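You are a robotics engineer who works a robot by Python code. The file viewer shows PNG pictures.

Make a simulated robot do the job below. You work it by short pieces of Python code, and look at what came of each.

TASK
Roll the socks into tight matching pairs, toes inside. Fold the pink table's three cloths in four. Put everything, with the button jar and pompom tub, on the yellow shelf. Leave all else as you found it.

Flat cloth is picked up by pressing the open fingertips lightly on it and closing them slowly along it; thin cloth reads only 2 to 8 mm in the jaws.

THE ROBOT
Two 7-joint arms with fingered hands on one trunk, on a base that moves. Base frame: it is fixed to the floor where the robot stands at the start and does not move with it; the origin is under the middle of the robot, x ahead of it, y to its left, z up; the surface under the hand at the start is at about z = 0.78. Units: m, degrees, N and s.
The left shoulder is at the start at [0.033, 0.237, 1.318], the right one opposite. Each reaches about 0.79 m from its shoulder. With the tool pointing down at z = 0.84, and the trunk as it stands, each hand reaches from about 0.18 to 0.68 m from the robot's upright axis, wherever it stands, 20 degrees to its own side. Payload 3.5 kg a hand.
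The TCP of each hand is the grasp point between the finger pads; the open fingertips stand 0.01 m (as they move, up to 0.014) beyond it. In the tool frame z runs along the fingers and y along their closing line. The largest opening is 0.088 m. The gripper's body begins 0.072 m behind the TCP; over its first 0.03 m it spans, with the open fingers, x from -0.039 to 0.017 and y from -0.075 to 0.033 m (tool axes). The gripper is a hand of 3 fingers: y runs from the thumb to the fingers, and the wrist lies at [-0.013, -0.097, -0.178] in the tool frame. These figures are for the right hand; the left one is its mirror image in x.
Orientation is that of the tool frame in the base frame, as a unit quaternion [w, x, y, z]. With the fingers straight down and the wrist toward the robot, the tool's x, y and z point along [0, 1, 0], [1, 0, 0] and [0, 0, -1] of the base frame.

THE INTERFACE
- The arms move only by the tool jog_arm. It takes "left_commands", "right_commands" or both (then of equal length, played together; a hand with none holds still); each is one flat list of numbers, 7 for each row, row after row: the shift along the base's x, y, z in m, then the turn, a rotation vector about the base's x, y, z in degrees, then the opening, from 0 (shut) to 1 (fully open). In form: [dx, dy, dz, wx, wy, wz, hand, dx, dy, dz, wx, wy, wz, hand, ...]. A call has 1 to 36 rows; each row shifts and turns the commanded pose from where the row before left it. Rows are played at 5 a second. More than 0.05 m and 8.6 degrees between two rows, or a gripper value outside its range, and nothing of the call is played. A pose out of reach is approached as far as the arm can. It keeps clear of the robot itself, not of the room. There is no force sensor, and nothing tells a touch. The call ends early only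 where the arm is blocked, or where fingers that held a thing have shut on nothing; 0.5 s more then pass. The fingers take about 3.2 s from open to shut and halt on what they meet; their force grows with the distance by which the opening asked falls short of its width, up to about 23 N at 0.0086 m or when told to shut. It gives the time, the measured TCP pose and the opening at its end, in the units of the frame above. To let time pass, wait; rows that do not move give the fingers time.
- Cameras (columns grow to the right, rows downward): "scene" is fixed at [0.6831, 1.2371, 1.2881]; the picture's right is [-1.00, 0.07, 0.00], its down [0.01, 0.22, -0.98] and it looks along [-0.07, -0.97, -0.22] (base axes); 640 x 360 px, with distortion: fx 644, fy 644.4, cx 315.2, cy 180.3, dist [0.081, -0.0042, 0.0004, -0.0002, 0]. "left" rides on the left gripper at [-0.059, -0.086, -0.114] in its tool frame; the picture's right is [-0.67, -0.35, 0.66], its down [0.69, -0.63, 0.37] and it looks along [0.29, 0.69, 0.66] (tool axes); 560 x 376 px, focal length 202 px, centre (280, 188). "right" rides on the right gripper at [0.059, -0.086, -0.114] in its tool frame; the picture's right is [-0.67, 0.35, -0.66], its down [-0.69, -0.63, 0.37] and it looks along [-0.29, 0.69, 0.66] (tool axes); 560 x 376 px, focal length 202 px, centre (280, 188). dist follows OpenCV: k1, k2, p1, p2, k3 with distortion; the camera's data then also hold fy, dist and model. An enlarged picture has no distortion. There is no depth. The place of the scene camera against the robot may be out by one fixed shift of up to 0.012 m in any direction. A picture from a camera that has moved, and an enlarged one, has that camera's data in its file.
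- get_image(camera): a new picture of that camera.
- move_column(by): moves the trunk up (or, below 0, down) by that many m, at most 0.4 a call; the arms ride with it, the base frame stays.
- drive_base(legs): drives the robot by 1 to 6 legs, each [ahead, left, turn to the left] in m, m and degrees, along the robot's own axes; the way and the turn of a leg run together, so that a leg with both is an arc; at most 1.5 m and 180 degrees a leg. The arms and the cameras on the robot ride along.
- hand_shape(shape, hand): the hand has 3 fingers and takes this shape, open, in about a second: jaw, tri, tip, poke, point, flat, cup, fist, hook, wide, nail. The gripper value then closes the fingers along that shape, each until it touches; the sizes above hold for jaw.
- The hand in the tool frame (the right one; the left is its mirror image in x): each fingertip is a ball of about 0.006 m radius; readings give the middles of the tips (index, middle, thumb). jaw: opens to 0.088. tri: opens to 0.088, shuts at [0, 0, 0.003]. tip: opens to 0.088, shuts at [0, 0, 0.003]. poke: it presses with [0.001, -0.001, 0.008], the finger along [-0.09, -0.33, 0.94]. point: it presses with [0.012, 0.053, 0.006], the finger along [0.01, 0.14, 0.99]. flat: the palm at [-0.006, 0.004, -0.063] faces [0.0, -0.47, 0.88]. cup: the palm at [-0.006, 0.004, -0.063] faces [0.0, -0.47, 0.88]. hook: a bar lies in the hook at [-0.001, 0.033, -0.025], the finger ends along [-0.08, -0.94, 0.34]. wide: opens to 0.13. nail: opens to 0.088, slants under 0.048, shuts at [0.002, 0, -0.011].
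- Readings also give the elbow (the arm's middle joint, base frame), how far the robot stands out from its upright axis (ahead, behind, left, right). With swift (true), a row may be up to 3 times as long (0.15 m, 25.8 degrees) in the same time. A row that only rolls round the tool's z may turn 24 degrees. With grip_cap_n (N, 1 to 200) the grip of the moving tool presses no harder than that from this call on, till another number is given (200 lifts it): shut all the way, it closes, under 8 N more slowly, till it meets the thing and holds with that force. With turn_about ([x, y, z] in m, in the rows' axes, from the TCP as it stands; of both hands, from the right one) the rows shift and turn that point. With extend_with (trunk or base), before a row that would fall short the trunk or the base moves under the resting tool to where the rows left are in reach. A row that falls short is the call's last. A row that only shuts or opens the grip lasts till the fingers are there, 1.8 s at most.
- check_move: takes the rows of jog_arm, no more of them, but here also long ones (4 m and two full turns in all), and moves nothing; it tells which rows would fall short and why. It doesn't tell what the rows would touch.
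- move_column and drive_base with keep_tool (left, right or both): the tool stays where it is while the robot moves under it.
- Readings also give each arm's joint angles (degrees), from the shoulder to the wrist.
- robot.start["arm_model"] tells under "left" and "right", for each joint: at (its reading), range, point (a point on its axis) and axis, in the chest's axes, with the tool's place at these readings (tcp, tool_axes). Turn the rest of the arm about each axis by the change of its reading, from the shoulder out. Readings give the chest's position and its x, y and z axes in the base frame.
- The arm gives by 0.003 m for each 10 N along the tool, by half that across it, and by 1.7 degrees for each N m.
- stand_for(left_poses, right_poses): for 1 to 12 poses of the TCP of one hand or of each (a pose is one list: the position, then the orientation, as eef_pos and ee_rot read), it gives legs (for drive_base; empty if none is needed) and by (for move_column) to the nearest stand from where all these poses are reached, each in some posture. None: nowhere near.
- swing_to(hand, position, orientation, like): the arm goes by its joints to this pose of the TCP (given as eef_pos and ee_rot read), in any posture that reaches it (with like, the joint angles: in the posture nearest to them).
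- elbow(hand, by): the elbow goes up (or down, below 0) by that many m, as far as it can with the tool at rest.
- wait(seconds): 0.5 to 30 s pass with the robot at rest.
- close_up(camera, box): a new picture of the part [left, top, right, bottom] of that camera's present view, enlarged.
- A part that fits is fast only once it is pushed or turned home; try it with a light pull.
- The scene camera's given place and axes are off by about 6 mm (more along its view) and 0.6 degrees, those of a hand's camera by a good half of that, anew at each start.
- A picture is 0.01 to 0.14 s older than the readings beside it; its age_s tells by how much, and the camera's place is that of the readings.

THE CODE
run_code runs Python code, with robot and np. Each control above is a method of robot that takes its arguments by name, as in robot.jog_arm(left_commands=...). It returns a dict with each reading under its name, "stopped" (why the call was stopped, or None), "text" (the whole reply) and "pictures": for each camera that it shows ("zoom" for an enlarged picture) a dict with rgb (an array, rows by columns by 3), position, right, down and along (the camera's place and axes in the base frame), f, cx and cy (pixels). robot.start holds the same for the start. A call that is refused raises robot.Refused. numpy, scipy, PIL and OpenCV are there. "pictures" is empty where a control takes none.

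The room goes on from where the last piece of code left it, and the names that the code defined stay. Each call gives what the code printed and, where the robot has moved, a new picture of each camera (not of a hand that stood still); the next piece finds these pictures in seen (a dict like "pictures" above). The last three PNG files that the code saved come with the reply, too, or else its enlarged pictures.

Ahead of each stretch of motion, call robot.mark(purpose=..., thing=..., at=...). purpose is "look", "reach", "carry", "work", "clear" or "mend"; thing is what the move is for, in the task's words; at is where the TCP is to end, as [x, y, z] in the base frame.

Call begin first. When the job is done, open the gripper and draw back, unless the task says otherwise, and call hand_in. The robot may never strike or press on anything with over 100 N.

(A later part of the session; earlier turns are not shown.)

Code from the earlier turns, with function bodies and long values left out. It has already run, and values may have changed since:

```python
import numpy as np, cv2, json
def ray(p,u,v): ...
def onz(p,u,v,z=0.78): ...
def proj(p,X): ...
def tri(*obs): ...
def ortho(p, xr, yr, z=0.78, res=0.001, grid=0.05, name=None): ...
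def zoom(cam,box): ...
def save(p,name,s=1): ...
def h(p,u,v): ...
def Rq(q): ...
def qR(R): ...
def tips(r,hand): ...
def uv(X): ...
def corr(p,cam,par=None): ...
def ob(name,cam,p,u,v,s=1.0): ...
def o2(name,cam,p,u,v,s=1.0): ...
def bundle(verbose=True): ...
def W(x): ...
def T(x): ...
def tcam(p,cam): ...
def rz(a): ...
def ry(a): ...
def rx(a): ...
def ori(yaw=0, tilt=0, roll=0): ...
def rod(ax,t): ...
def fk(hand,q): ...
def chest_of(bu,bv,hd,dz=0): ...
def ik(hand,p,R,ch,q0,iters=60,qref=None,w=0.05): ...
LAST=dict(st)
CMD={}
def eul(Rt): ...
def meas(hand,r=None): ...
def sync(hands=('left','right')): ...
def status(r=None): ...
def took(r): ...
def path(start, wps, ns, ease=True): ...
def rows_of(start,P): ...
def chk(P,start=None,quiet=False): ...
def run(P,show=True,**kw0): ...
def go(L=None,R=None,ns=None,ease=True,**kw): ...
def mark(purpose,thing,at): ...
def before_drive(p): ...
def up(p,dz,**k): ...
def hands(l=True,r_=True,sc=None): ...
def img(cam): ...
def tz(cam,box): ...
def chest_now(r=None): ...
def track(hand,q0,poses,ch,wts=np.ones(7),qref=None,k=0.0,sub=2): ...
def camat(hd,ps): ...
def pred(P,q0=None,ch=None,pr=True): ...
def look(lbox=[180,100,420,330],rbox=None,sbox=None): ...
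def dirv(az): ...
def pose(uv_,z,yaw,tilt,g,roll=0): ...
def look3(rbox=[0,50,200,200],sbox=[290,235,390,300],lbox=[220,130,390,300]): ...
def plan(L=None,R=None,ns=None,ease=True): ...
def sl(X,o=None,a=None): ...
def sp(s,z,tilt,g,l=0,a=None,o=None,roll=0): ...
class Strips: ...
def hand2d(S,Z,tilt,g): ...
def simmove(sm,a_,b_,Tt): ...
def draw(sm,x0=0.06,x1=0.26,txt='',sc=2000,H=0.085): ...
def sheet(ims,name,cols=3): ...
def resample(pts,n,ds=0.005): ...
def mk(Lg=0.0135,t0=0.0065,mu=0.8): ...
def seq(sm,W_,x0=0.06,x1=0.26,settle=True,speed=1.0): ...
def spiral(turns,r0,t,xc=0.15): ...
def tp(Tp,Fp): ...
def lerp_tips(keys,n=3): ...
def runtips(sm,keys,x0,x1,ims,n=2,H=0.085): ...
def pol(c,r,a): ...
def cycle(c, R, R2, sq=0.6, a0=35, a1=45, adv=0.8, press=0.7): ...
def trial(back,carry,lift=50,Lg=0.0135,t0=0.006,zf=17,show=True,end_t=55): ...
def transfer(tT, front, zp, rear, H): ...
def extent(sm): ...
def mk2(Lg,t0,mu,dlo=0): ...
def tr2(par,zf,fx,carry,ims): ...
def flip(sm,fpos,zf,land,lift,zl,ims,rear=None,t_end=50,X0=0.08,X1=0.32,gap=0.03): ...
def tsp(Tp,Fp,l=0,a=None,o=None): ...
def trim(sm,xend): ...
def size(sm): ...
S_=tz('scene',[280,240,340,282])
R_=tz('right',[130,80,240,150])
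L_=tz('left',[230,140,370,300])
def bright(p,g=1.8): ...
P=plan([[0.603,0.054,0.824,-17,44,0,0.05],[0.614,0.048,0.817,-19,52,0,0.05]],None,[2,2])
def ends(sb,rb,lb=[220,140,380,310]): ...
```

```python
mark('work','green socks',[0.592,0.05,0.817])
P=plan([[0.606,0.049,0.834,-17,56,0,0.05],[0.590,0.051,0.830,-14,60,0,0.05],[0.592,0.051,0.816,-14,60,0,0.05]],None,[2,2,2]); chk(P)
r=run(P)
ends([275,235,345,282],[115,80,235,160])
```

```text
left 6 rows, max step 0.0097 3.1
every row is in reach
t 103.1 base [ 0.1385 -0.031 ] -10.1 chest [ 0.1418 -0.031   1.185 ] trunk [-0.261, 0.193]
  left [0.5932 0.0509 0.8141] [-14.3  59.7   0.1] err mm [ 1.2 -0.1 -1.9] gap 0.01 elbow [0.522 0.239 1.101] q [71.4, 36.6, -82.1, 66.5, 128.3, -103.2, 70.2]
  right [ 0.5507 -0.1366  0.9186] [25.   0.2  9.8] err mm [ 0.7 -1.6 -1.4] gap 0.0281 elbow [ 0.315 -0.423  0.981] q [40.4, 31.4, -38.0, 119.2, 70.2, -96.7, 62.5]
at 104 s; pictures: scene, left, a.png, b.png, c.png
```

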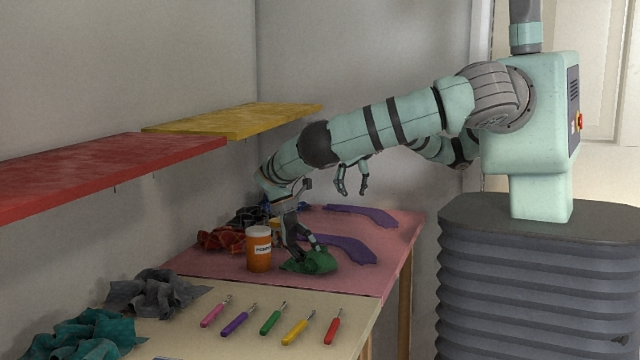

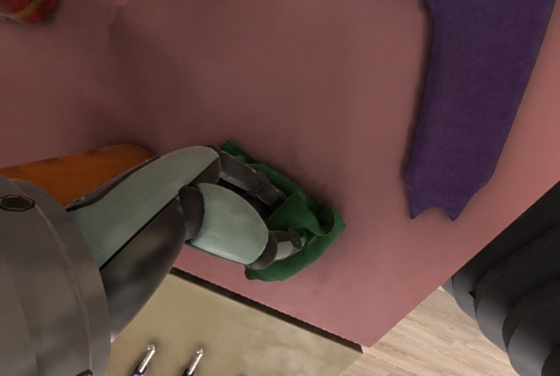

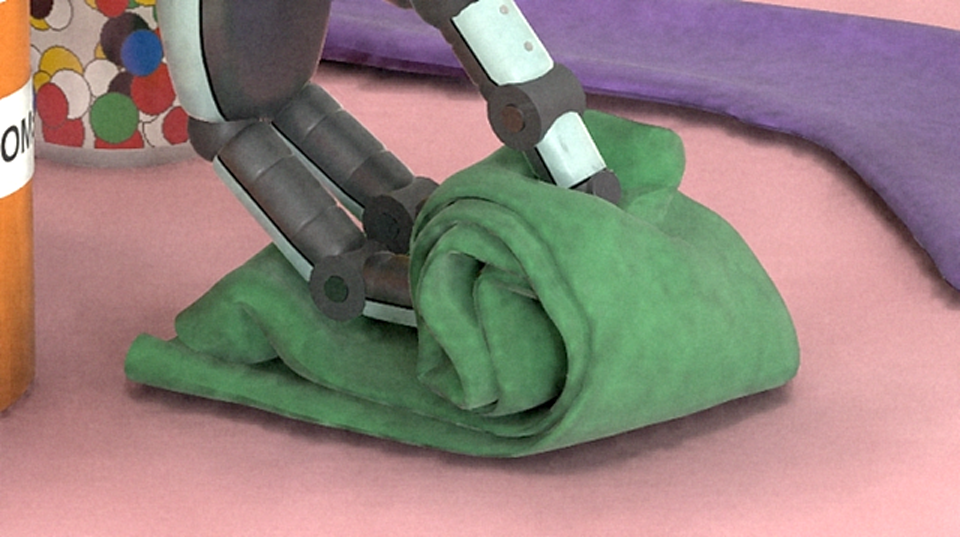

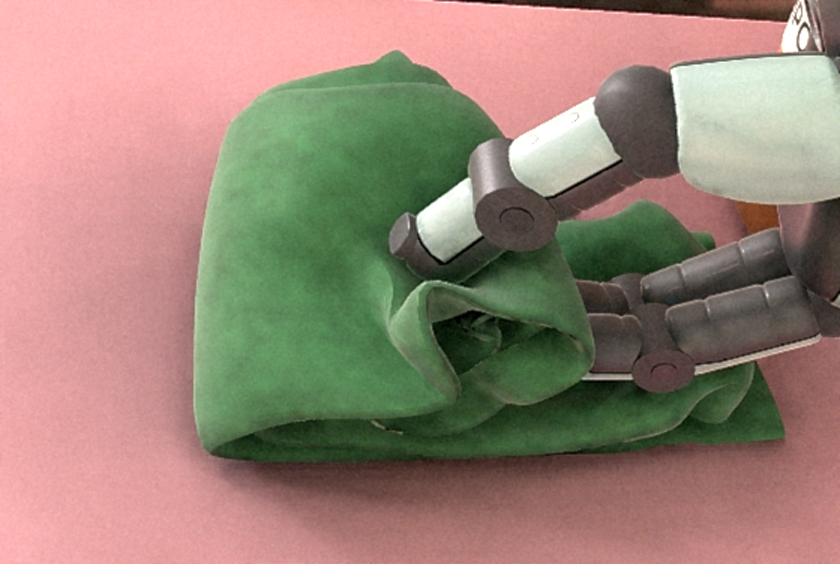

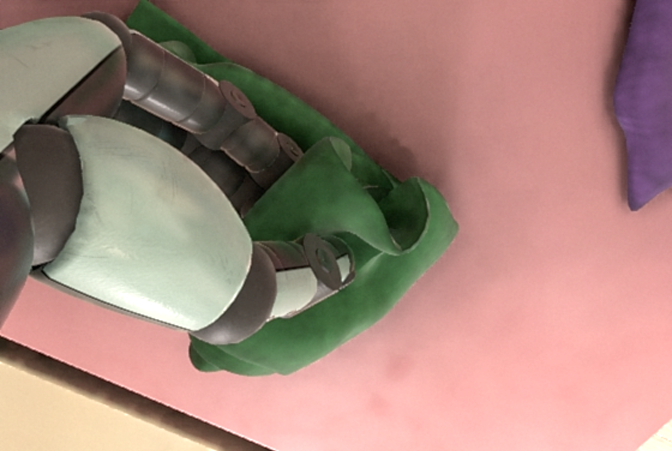

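```python
o3=np.array([0.592,0.051]); k=dict(a=-13,o=o3)
mark('work','green socks',tsp((20,31),(56,27),**k))
P=plan([tsp((0,40),(20,22),**k),tsp((10,35),(40,24),**k),tsp((20,31),(56,28),**k)],None,[2,3,3]); chk(P)
r=run(P,grip_cap_n=8)
ends([270,235,340,282],[125,80,245,160],[220,150,420,340])
```

```text
left 9 rows, max step 0.0049 7.7
every row is in reach
t 106.3 base [ 0.1385 -0.031 ] -10.1 chest [ 0.141  -0.0305  1.185 ] trunk [-0.261, 0.193]
  left [0.6302 0.0429 0.8117] [-13.1   4.8   0.1] err mm [ 0.9  0.5 -2.3] gap 0.0246 elbow [0.485 0.337 1.095] q [60.2, 53.4, -79.0, 109.5, 52.9, -75.8, 102.4]
  right [ 0.5506 -0.1363  0.9187] [25.   0.2  9.8] err mm [ 0.6 -1.3 -1.3] gap 0.0281 elbow [ 0.315 -0.423  0.981] q [40.5, 31.4, -38.0, 119.1, 70.3, -96.7, 62.4]
at 107 s; pictures: scene, left, a.png, b.png, c.png
```

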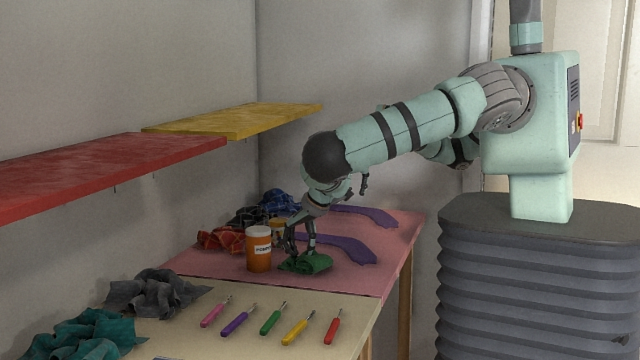

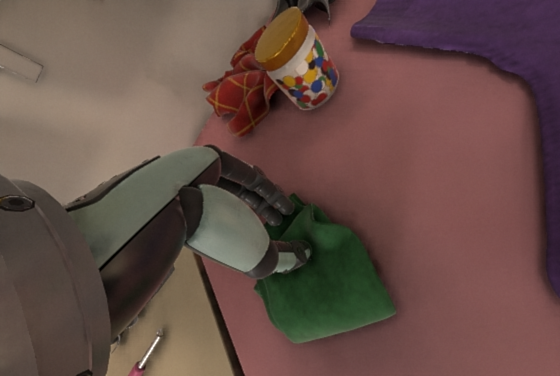

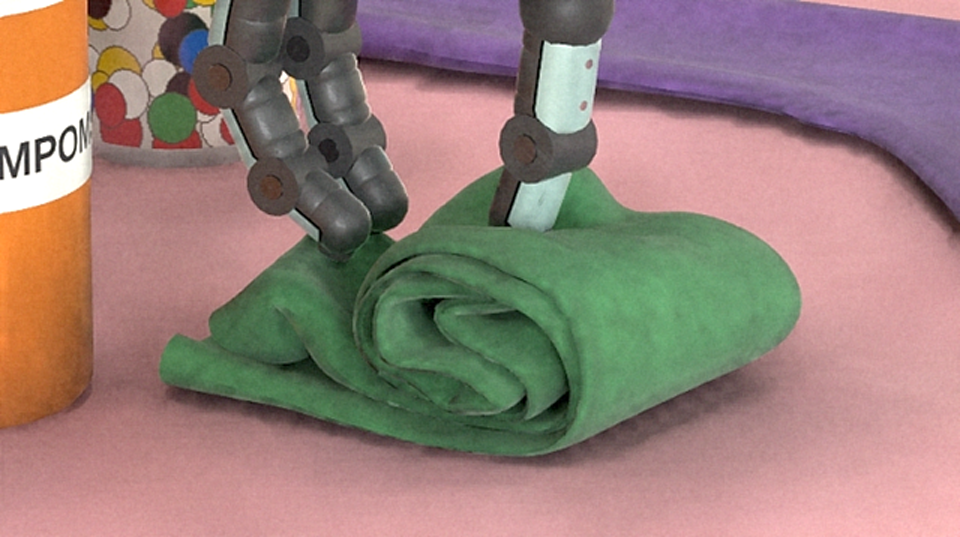

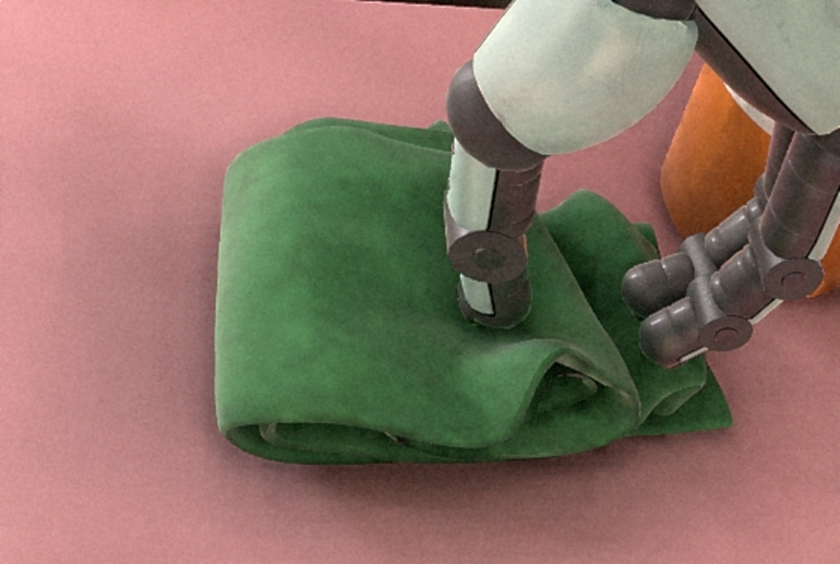

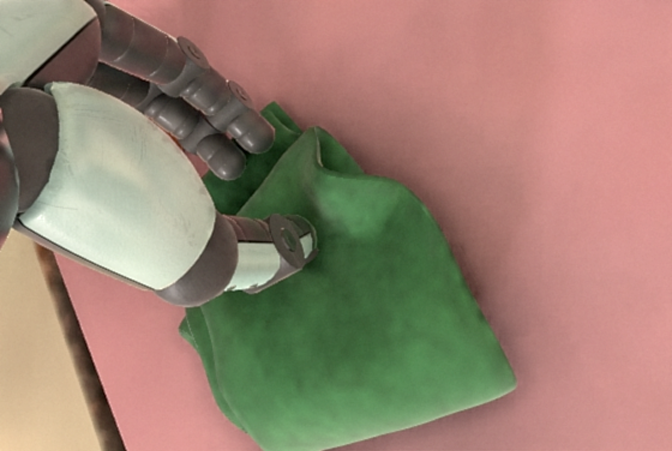

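```python
ortho(tz('left',[220,150,420,360]),(0.53,0.70),(-0.02,0.13),z=0.802,res=0.00025,grid=0.02,name='a.png')
ortho(tz('right',[110,60,260,170]),(0.53,0.70),(-0.02,0.13),z=0.802,res=0.00025,grid=0.02,name='b.png')
```

```text
at 107 s; pictures: a.png, b.png
```

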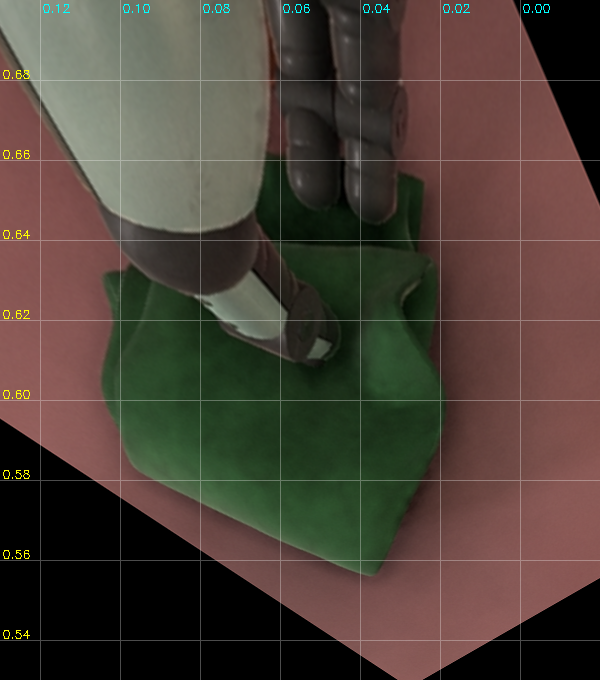

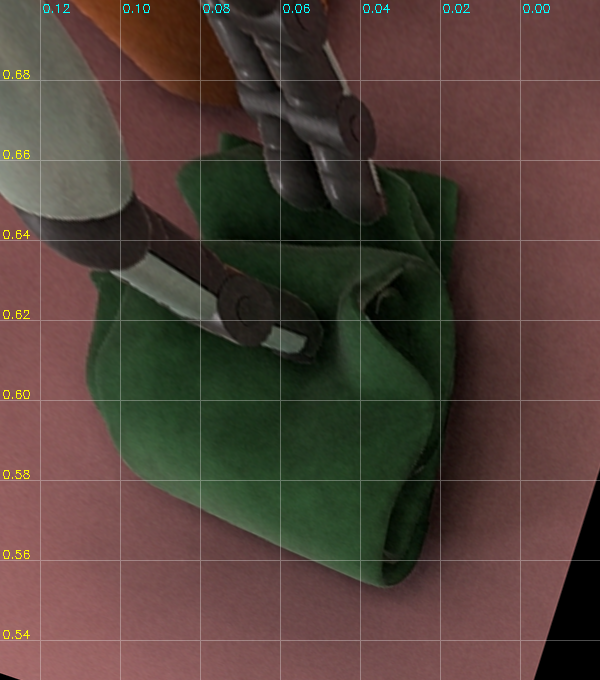

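```python
o4=np.array([0.569,0.064]); k=dict(a=-15,o=o4,l=-2)
mark('work','green socks',sp(28,20,-35,0.13,**k))
P=plan([tsp((40,50),(78,52),**k),tsp((-13,46),(42,54),**k),tsp((-15,6.5),(41,24),**k)],None,[3,4,5]); chk(P)
r=run(P,grip_cap_n=8)
ends([270,235,340,282],[105,80,245,170],[220,150,420,340])
```

```text
left 12 rows, max step 0.015 3.3
every row is in reach
t 109.6 base [ 0.1385 -0.031 ] -10.1 chest [ 0.1401 -0.0303  1.1859] trunk [-0.261, 0.193]
  left [0.5813 0.0589 0.7991] [-15.  -17.6   0.1] err mm [ 0.9  0.  -0.5] gap 0.0456 elbow [0.432 0.375 1.048] q [43.9, 56.0, -82.4, 122.3, 10.8, -82.8, 121.7]
  right [ 0.5503 -0.1362  0.9187] [25.   0.2  9.7] err mm [ 0.3 -1.2 -1.3] gap 0.0281 elbow [ 0.314 -0.422  0.981] q [40.3, 31.3, -38.0, 118.8, 70.1, -96.4, 62.1]
at 110 s; pictures: scene, left, a.png, b.png, c.png
```

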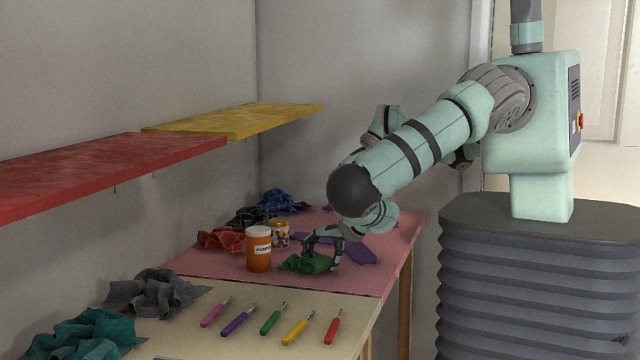

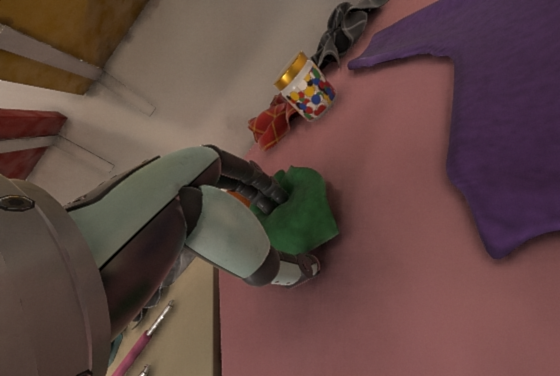

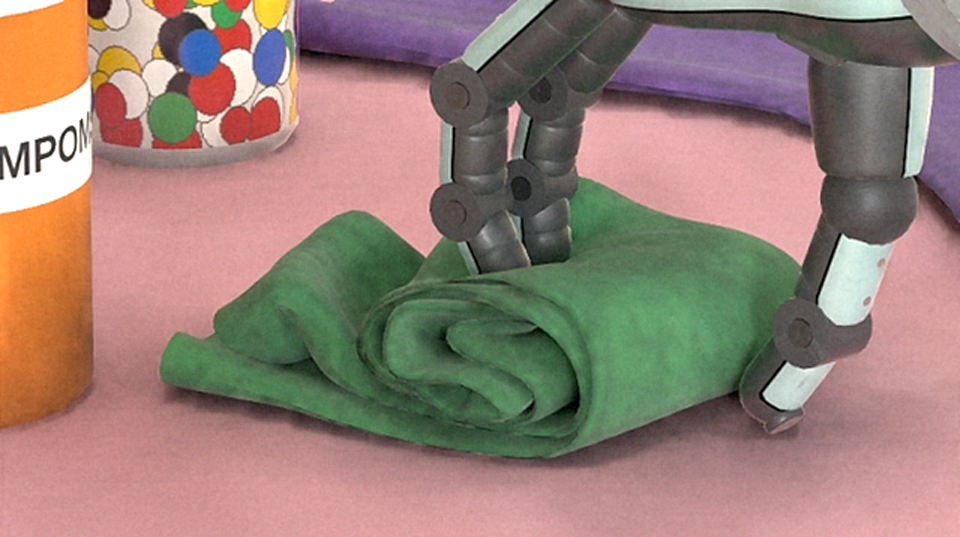

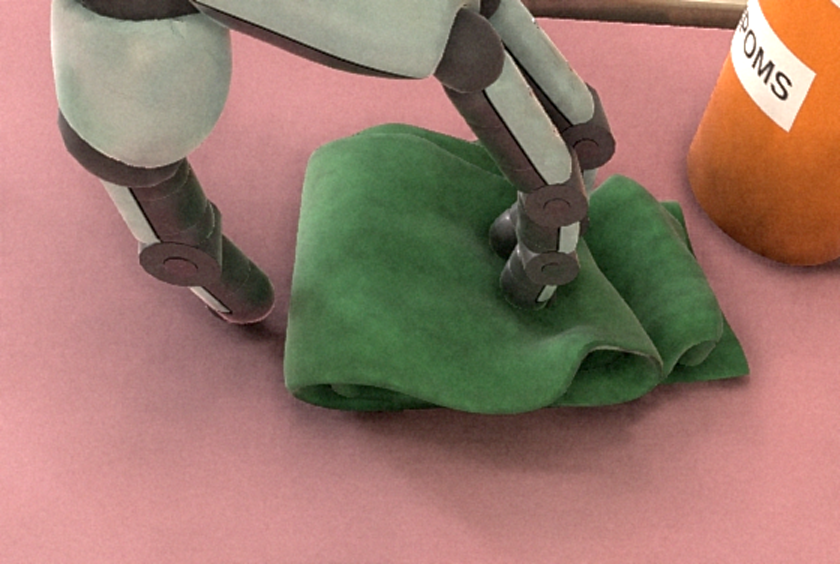

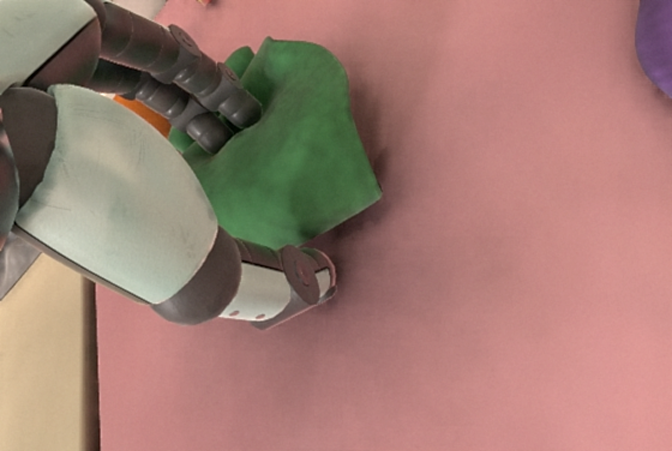

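```python
def spheres(hd,ps):
    g=ps[6]; hg=0.044*g; S=[]
    for x in (0.007,-0.011):
        S+=[(x,hg+0.006,0.003,0.006),(x,hg+0.013,-0.009,0.008),(x,hg+0.022-0.012*g,-0.032,0.009),(x*1.2,(hg+0.048-0.012*g)/2,-0.054,0.008),(x*1.4,0.026,-0.075,0.01)]
    S+=[(0,-hg-0.006,0.002,0.006),(0,-hg-0.014+0.02*g,-0.014,0.008),(0.003,-hg-0.024+0.033*g,-0.042,0.011),(0.005,-0.028,-0.068,0.015)]
    S+=[(-0.005,0.008,-0.085,0.02),(-0.008,-0.018,-0.10,0.024),(-0.013,-0.058,-0.126,0.04),(-0.013,-0.085,-0.163,0.05),(-0.013,-0.097,-0.178,0.066),(0.062,-0.092,-0.12,0.024)]
    S=np.array(S)
    if hd=='left': S[:,0]*=-1
    return np.column_stack([np.array(ps[:3])+S[:,:3]@ori(*ps[3:6]).T,S[:,3]])
CYL={'jar':[0.7245,-0.074,0.026,0.782,0.852],'tub':[0.7146,0.091,0.029,0.782,0.878]}
def clear_of(S):
    out={}
    for n,(cu,cv,r_,z0,z1) in CYL.items():
        dr=np.hypot(S[:,0]-cu,S[:,1]-cv)-r_; dz=np.maximum(S[:,2]-z1,z0-S[:,2])
        out[n]=(np.where((dr<0)&(dz<0),np.maximum(dr,dz),np.hypot(np.maximum(dr,0),np.maximum(dz,0)))-S[:,3]).min()
    def box(lo_,hi_,S=S): return (np.linalg.norm(np.maximum(np.maximum(np.array(lo_)-S[:,:3],S[:,:3]-np.array(hi_)),0),axis=1)-S[:,3]).min()
    out['shelf']=box([0.739,-0.49,1.083],[1,0.9,1.1005]); out['wallR']=(S[:,1]+0.527-S[:,3]).min(); out['wallB']=(0.955-S[:,0]-S[:,3]).min()
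    out['table(body)']=box([0.415,-0.51,0.7],[1,1,0.782],S[S[:,3]>0.0105])
    return out
def clearance(P,arm=True):
    o=pred(P,pr=False) if arm else None; allS={}
    for hd in P:
        best={}; allS[hd]=[]
        for i,ps in enumerate(P[hd]):
            S=spheres(hd,ps)
            if arm:
                pts=o[hd][i][2]; S=np.vstack([S]+[[*(pts[3]+(pts[5]-pts[3])*f),0.06-0.008*(f>0)] for f in (0,0.25,0.5,0.75)])
            allS[hd].append(S)
            for n,x in clear_of(S).items():
                if n not in best or x<best[n][0]: best[n]=(round(float(x),3),i)
        print(hd,'clear',{n:x for n,x in best.items() if x[0]<0.06},('elbow end',o[hd][-1][2][3].round(2),'q',o[hd][-1][0].round(),'ikerr',round(max(x[1] for x in o[hd]),3)) if arm else '')
    n=len(next(iter(P.values())))
    A=allS.get('left') or [spheres('left',CMD['left'])]*n; B=allS.get('right') or [spheres('right',CMD['right'])]*n
    dmin=[(np.linalg.norm(a_[:,None,:3]-b_[None,:,:3],axis=2)-a_[:,None,3]-b_[None,:,3]).min() for a_,b_ in zip(A,B)]
    if min(dmin)<0.06: print('hand-hand',round(min(dmin),3),int(np.argmin(dmin)))
r=go([tsp((6,6.5),(40,24),**k),sp(27,20,-35,0.14,**k)],None,[4,3],ease=False,grip_cap_n=8); print(r['left_fingertips'])
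mark('work','green socks',[0.575,0.09,0.822])
P=plan([[0.578,0.072,0.830,-22,-12,0,0.14],[0.575,0.088,0.850,-29,24,0,0.14],[0.585,0.086,0.843,-31,56,0,0.14]],None,[4,5,5]); chk(P); clearance(P)
r=run(P)
ends([275,225,355,282],[95,55,235,150],[220,150,400,330])
```

```text
t 112.1 base [ 0.1385 -0.031 ] -10.1 chest [ 0.1405 -0.0304  1.1855] trunk [-0.261, 0.193]
  left [0.5952 0.0549 0.8   ] [-15.3 -35.3   0.4] err mm [ 0.7 -0.2 -2. ] gap 0.0186 elbow [0.411 0.372 1.017] q [37.6, 52.4, -83.9, 116.2, -15.0, -85.3, 131.9]
  right [ 0.5507 -0.1363  0.9187] [25.1  0.2  9.8] err mm [ 0.7 -1.3 -1.3] gap 0.0281 elbow [ 0.315 -0.422  0.981] q [40.4, 31.3, -38.0, 118.9, 70.2, -96.5, 62.2]
[[-0.0053, 0.014, 0.0028], [0.0108, 0.0147, 0.0032], [-0.0021, -0.01, 0.0008]]
left 14 rows, max step 0.0112 7.8
every row is in reach
left clear {'tub': (0.025, 13), 'shelf': (0.024, 13), 'table(body)': (0.036, 0)} ('elbow end', array([0.53, 0.26, 1.17]), 'q', array([  84.,   44., -101.,   80.,  130.,  -90.,   55.]), 'ikerr', np.float64(0.0))
t 115.4 base [ 0.1385 -0.031 ] -10.1 chest [ 0.1418 -0.031   1.1853] trunk [-0.261, 0.193]
  left [0.586  0.0854 0.8411] [-31.4  55.7  -0.2] err mm [ 1.  -0.6 -1.9] gap 0.0103 elbow [0.532 0.259 1.166] q [83.1, 44.4, -98.7, 81.1, 128.4, -90.6, 55.4]
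  right [ 0.5507 -0.1366  0.9186] [25.1  0.2  9.8] err mm [ 0.7 -1.6 -1.4] gap 0.0281 elbow [ 0.315 -0.423  0.981] q [40.4, 31.4, -38.0, 119.2, 70.2, -96.7, 62.4]
at 116 s; pictures: scene, left, a.png, b.png, c.png
```

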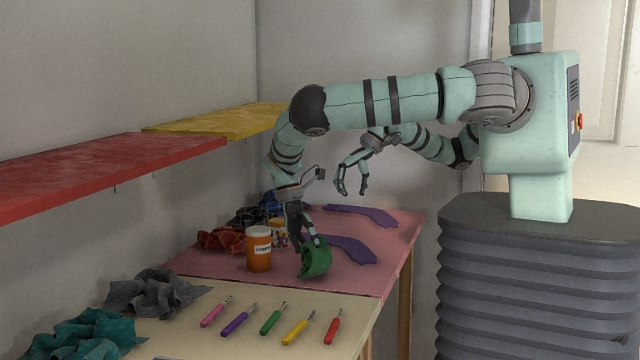

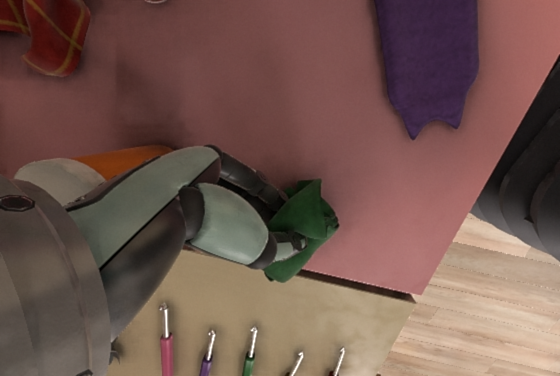

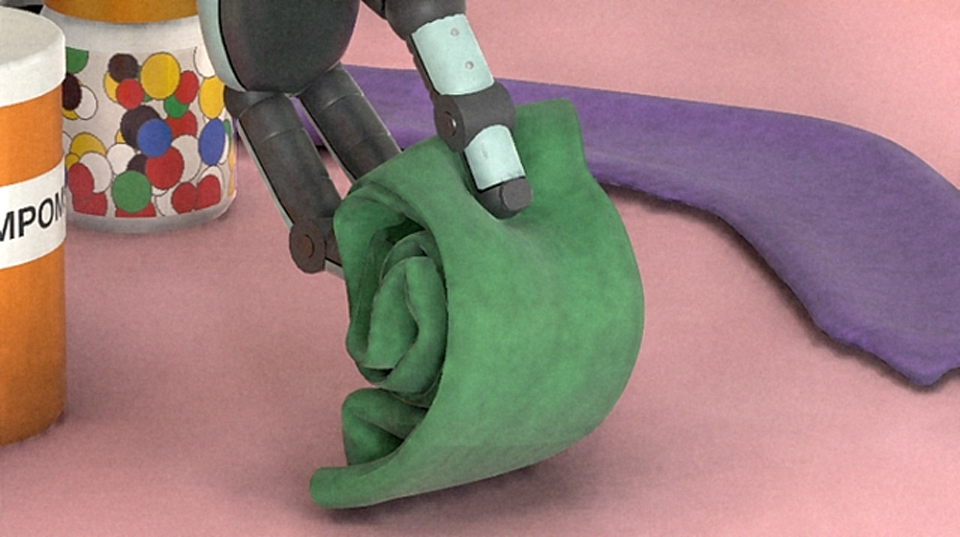

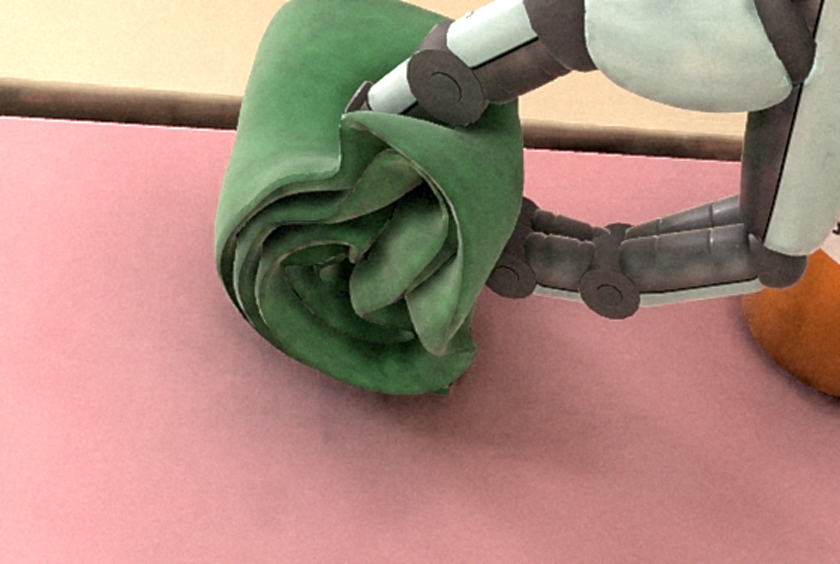

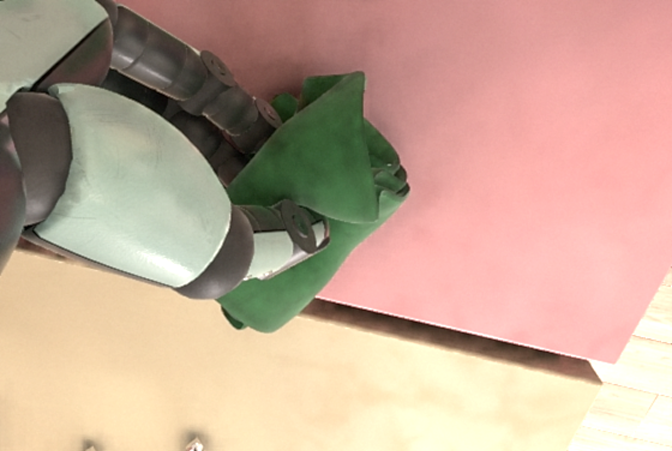

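```python
o5=np.array([0.584,0.086]); k=dict(a=-31,o=o5)
mark('work','green socks',tsp((20,36),(60,30),**k))
P=plan([sp(0,42,60,0.14,**k),tsp((2,47),(24,26),**k),tsp((12,41),(44,26),**k),tsp((21,36),(61,31),**k)],None,[3,2,3,3]); chk(P); clearance(P)
r=run(P,grip_cap_n=8)
ends([270,230,350,285],[110,70,240,160],[220,150,420,340])
```

```text
left 12 rows, max step 0.0082 6.9
every row is in reach
left clear {'tub': (0.02, 2), 'shelf': (0.027, 0), 'table(body)': (0.058, 2)} ('elbow end', array([0.49, 0.36, 1.14]), 'q', array([ 70.,  61., -91., 111.,  54., -54.,  82.]), 'ikerr', np.float64(0.0))
t 118.3 base [ 0.1385 -0.031 ] -10.1 chest [ 0.1411 -0.0301  1.1848] trunk [-0.261, 0.193]
  left [0.6202 0.0653 0.8164] [-31.3   6.8  -0.1] err mm [ 0.8  0.6 -1.6] gap 0.0267 elbow [0.488 0.356 1.145] q [69.2, 61.3, -91.2, 111.2, 53.9, -54.0, 81.3]
  right [ 0.5505 -0.1361  0.9187] [25.   0.2  9.7] err mm [ 0.5 -1.1 -1.3] gap 0.0281 elbow [ 0.315 -0.423  0.981] q [40.5, 31.4, -37.9, 119.1, 70.3, -96.7, 62.4]
at 119 s; pictures: scene, left, a.png, b.png, c.png
```

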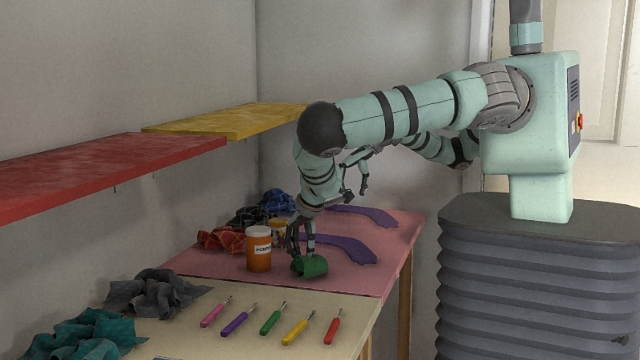

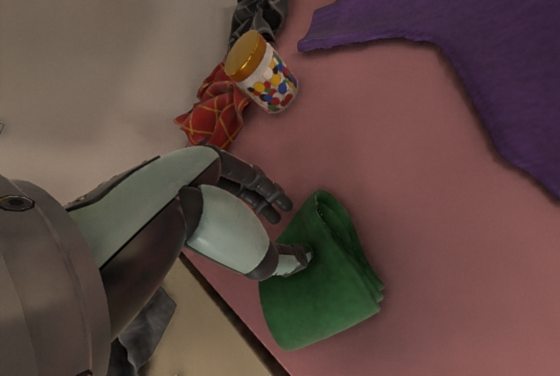

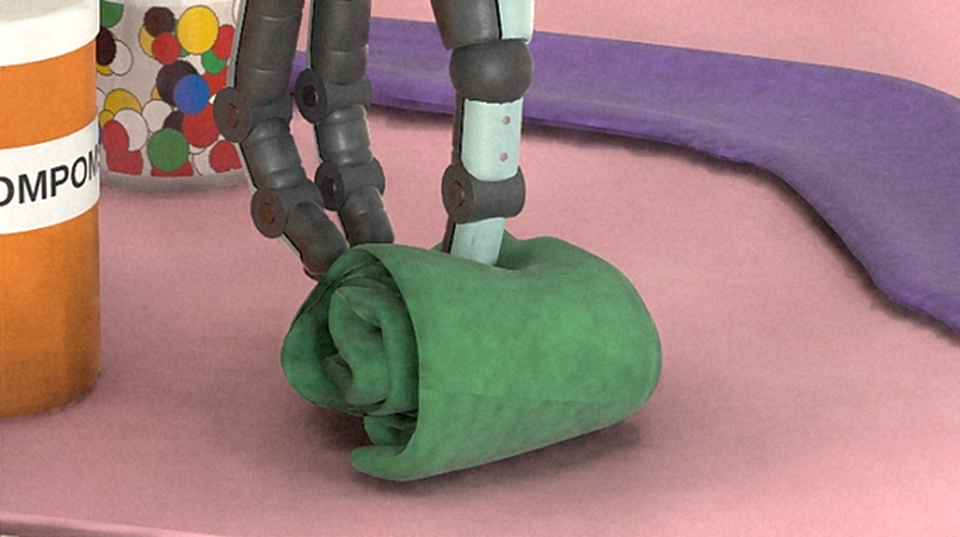

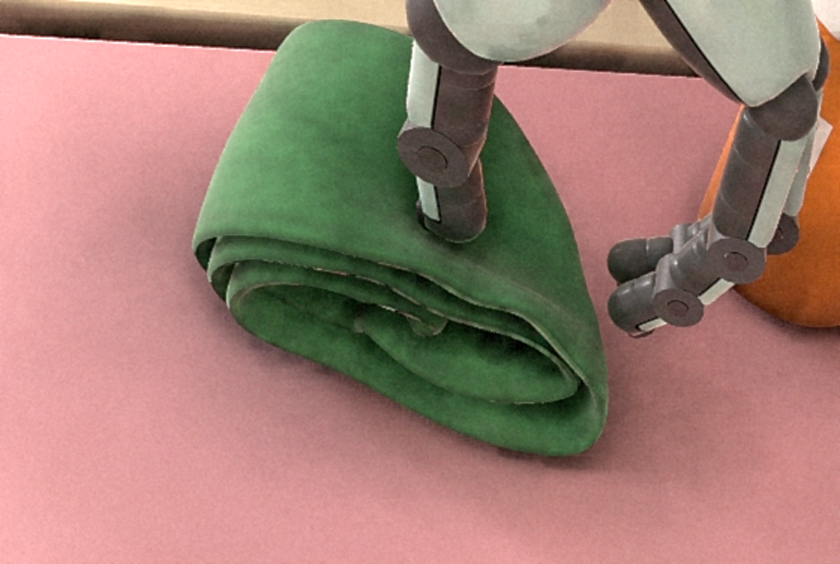

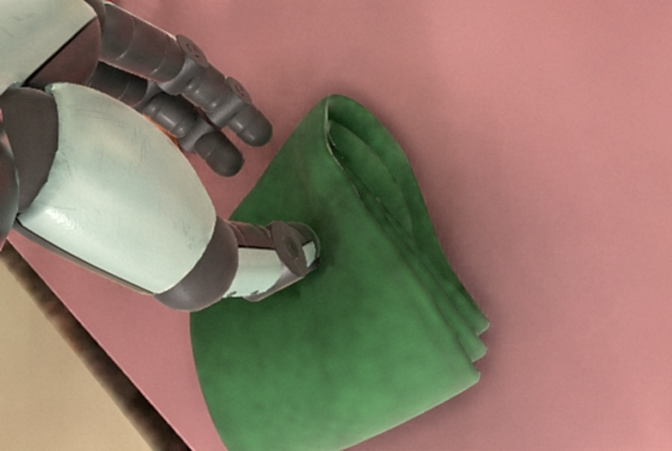

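```python
mark('clear','green socks',[0.585,0.04,0.875])
P=plan([up(CMD['left'],0.024),[0.585,0.04,0.878,-42,0,0,0.33]],None,[3,4]); chk(P); clearance(P)
r=run(P)
ends([270,230,350,285],[110,70,240,160],[220,180,440,376])
```

```text
left 7 rows, max step 0.0173 4.4
every row is in reach
left clear {'tub': (0.03, 0)} ('elbow end', array([0.48, 0.38, 1.17]), 'q', array([ 72.,  67., -89., 125.,  50., -54.,  80.]), 'ikerr', np.float64(0.0))
t 121.0 base [ 0.1385 -0.031 ] -10.1 chest [ 0.1414 -0.0305  1.1845] trunk [-0.261, 0.193]
  left [0.5866 0.0399 0.8763] [-42.3  -0.3   0.3] err mm [ 1.6 -0.1 -1.7] gap 0.0278 elbow [0.479 0.374 1.172] q [72.3, 67.1, -89.6, 125.2, 48.8, -53.7, 80.0]
  right [ 0.5508 -0.1363  0.9186] [25.   0.2  9.8] err mm [ 0.8 -1.3 -1.4] gap 0.0281 elbow [ 0.315 -0.423  0.98 ] q [40.5, 31.4, -37.9, 119.1, 70.4, -96.8, 62.5]
at 121 s; pictures: scene, left, a.png, b.png, c.png
```

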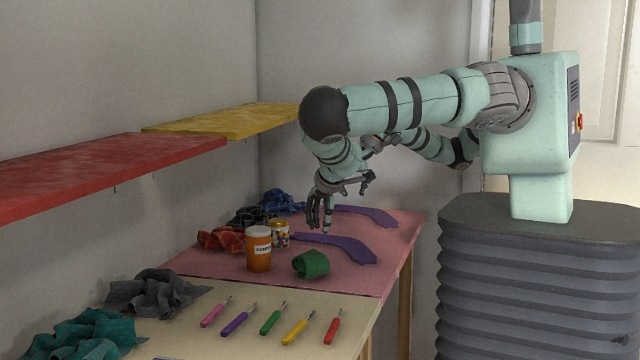

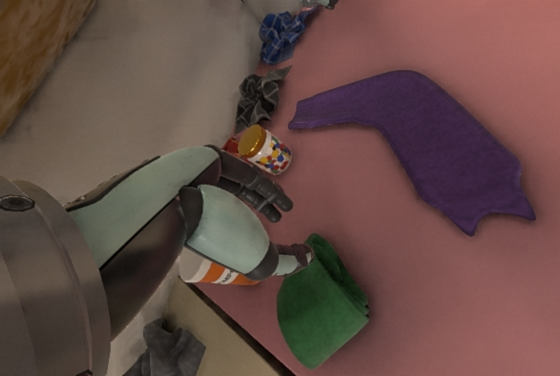

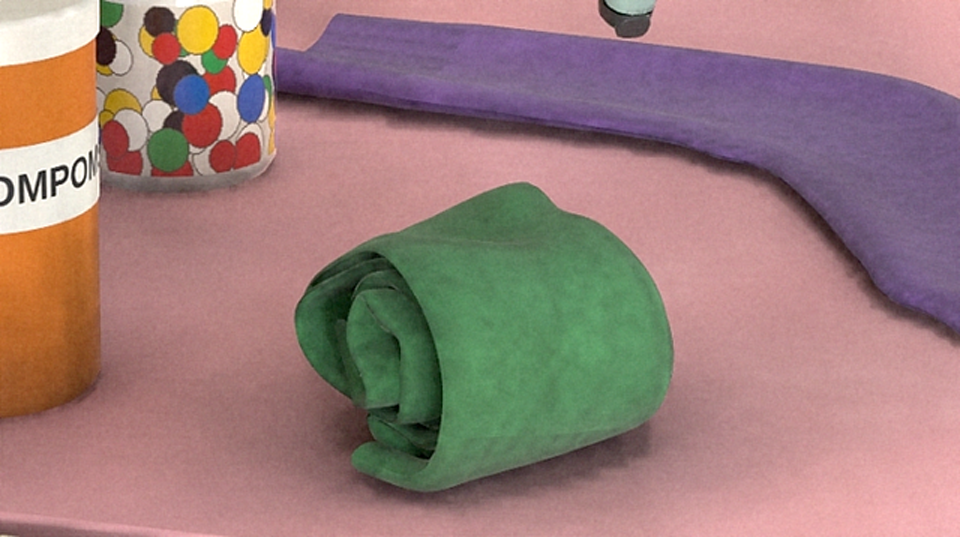

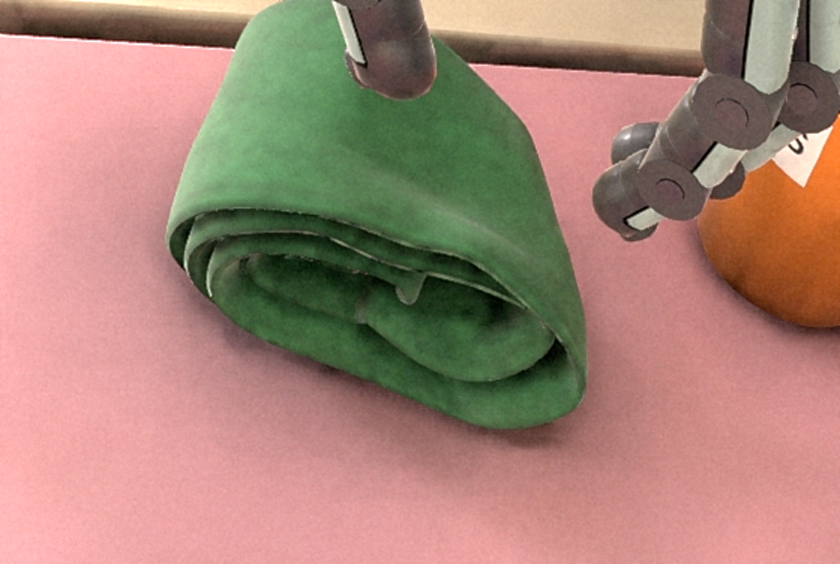

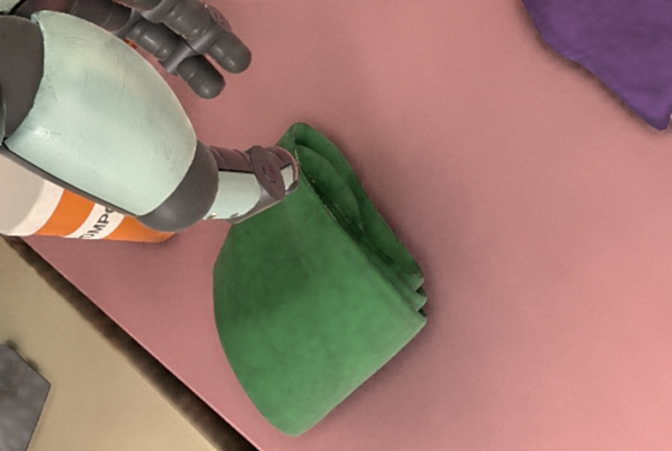

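```python
azp=-62; dp=dirv(azp)
Lg=pose(np.array([0.4825,-0.3125])+0.017*dp,0.7895,azp,-4,0.32); Rg=[0.701,-0.465,0.7895,-18,-4,-4,0.30]
P=plan([[0.53,-0.08,0.885,-52,0,0,0.32],[0.49,-0.24,0.865,-60,-4,0,0.32],up(Lg,0.035)],[[0.63,-0.24,0.905,8,-6,0,0.3],[0.68,-0.38,0.875,-12,-6,-4,0.3],up(Rg,0.04)],[5,5,5]); chk(P); clearance(P)
o=pred(P)
print(np.array([x[2][3] for x in o['right']]).round(3))
```

```text
left 15 rows, max step 0.0369 2.4
right 15 rows, max step 0.0329 5.1
every row is in reach
left clear {} ('elbow end', array([0.48, 0.05, 1.08]), 'q', array([ 80.,  -1., -90.,  72.,  51., -54.,  74.]), 'ikerr', np.float64(0.0))
right clear {'wallR': (0.007, 13)} ('elbow end', array([ 0.31, -0.46,  1.01]), 'q', array([ 42.,  40., -28.,  72.,  43., -68.,  52.]), 'ikerr', np.float64(0.0))
hand-hand 0.048 6
left end q [ 80.  -1. -90.  72.  51. -54.  74.] max err 0.0 elbow end [0.48 0.05 1.08] elbow v min 0.046 z min 1.085 wrist end [ 0.45 -0.23  1.  ]
right end q [ 42.  40. -28.  72.  43. -68.  52.] max err 0.0 elbow end [ 0.31 -0.46  1.01] elbow v min -0.46 z min 0.98 wrist end [ 0.6  -0.43  1.  ]
[[ 0.313 -0.425  0.98 ]
 [ 0.309 -0.428  0.98 ]
 [ 0.306 -0.432  0.981]
 [ 0.304 -0.435  0.982]
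 [ 0.304 -0.439  0.984]
 [ 0.303 -0.442  0.987]
 [ 0.302 -0.446  0.989]
 [ 0.301 -0.45   0.992]
 [ 0.302 -0.453  0.995]
 [ 0.302 -0.456  0.998]
 [ 0.302 -0.458  1.001]
 [ 0.303 -0.46   1.003]
 [ 0.306 -0.46   1.006]
 [ 0.309 -0.46   1.008]
 [ 0.311 -0.46   1.01 ]]
at 121 s; pictures: scene
```

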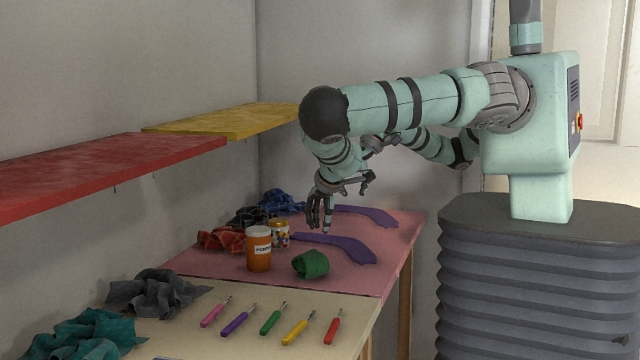

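```python
mark('reach','purple sock',Rg)
r=took(robot.elbow(hand='right',by=-0.035)); status()
clearance(P)
P1={h_:P[h_][:9] for h_ in P}; P2={h_:P[h_][9:] for h_ in P}
if T(LAST['right_elbow'])[1]>-0.41:
    run(P1)
    if T(LAST['right_elbow'])[1]>-0.435: run(P2)
```

```text
t 121.9 base [ 0.1385 -0.031 ] -10.1 chest [ 0.1411 -0.0301  1.1851] trunk [-0.261, 0.193]
  left [0.5866 0.0403 0.8765] [-42.3  -0.2   0.3] err mm [ 1.6  0.3 -1.5] gap 0.0278 elbow [0.479 0.374 1.173] q [72.3, 67.1, -89.6, 125.1, 48.8, -53.6, 79.9]
  right [ 0.5507 -0.1361  0.9185] [25.   0.2  9.8] err mm [ 0.7 -1.1 -1.5] gap 0.0281 elbow [ 0.301 -0.389  0.95 ] q [35.2, 23.3, -30.7, 118.7, 69.7, -105.2, 58.2]
left clear {} ('elbow end', array([0.48, 0.05, 1.09]), 'q', array([ 80.,  -1., -90.,  72.,  51., -53.,  74.]), 'ikerr', np.float64(0.0))
right clear {'wallR': (0.027, 13)} ('elbow end', array([ 0.31, -0.44,  0.99]), 'q', array([ 40.,  34., -18.,  72.,  40., -71.,  46.]), 'ikerr', np.float64(0.0))
hand-hand 0.048 6
t 124.8 base [ 0.1385 -0.031 ] -10.1 chest [ 0.1412 -0.0318  1.1851] trunk [-0.261, 0.193]
  left [ 0.4931 -0.2139  0.869 ] [-59.1  -3.6   0. ] err mm [ 0.5 -0.6 -1.5] gap 0.0278 elbow [0.526 0.154 1.11 ] q [78.8, 22.0, -88.1, 106.3, 50.7, -67.8, 87.0]
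  right [ 0.6739 -0.3562  0.8805] [-9.4 -5.9 -4. ] err mm [ 1.  -0.5 -1.6] gap 0.0262 elbow [ 0.297 -0.428  0.971] q [35.9, 30.6, -20.6, 95.8, 42.2, -89.6, 56.3]
t 127.2 base [ 0.1385 -0.031 ] -10.1 chest [ 0.141  -0.0328  1.1855] trunk [-0.261, 0.193]
  left [ 0.4918 -0.3279  0.8222] [-61.9  -4.    0.2] err mm [ 1.3 -0.4 -2.3] gap 0.0278 elbow [0.48  0.048 1.084] q [79.1, -0.7, -89.4, 73.0, 50.5, -54.2, 74.1]
  right [ 0.7016 -0.4657  0.8273] [-17.9  -4.2  -4. ] err mm [ 0.6 -0.7 -2.2] gap 0.0262 elbow [ 0.307 -0.442  0.991] q [39.2, 34.1, -18.7, 72.6, 39.2, -71.2, 47.1]
at 127 s; pictures: scene, right, left
```

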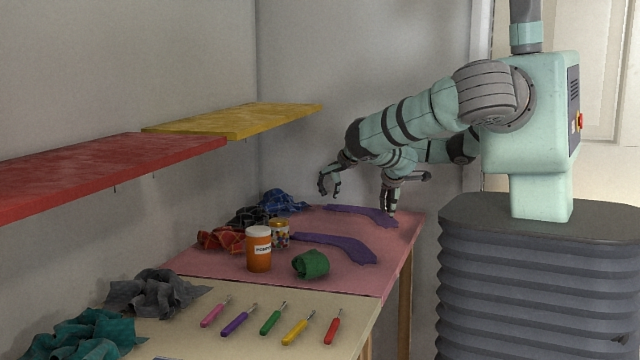

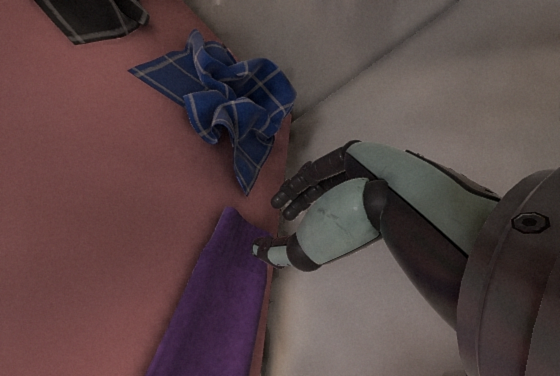

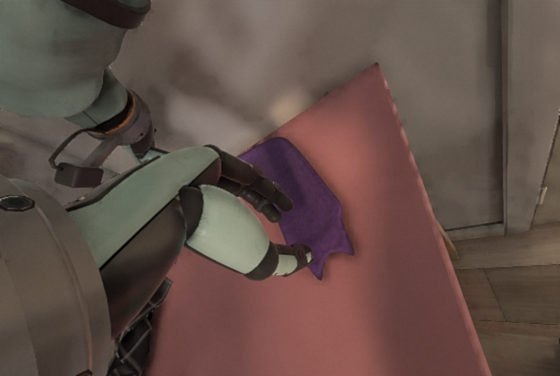

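```python
BLUE0=tz('right',[110,10,330,210]); save(bright(BLUE0,1.6),'c.png',2)
def dots(im,pts,xr,yr,res,col=(255,255,0)):
    for p in pts: cv2.circle(im,(int((yr[1]-p[1])/res),int((xr[1]-p[0])/res)),int(0.006/res),col,1)
    return im
def tipsof(hd,ps): S=spheres(hd,ps); return S[[0,5,10],:3]
xr,yr=(0.43,0.58),(-0.42,-0.26)
save(dots(ortho(tz('left',[230,120,400,300]),xr,yr,z=0.785,res=0.0003,grid=0.02),tipsof('left',Lg),xr,yr,0.0003),'a.png')
xr,yr=(0.62,0.78),(-0.54,-0.38)
save(dots(bright(ortho(tz('right',[140,150,340,376]),xr,yr,z=0.787,res=0.0003,grid=0.02)),tipsof('right',Rg),xr,yr,0.0003),'b.png')
```

```text
at 127 s; pictures: c.png, a.png, b.png
```

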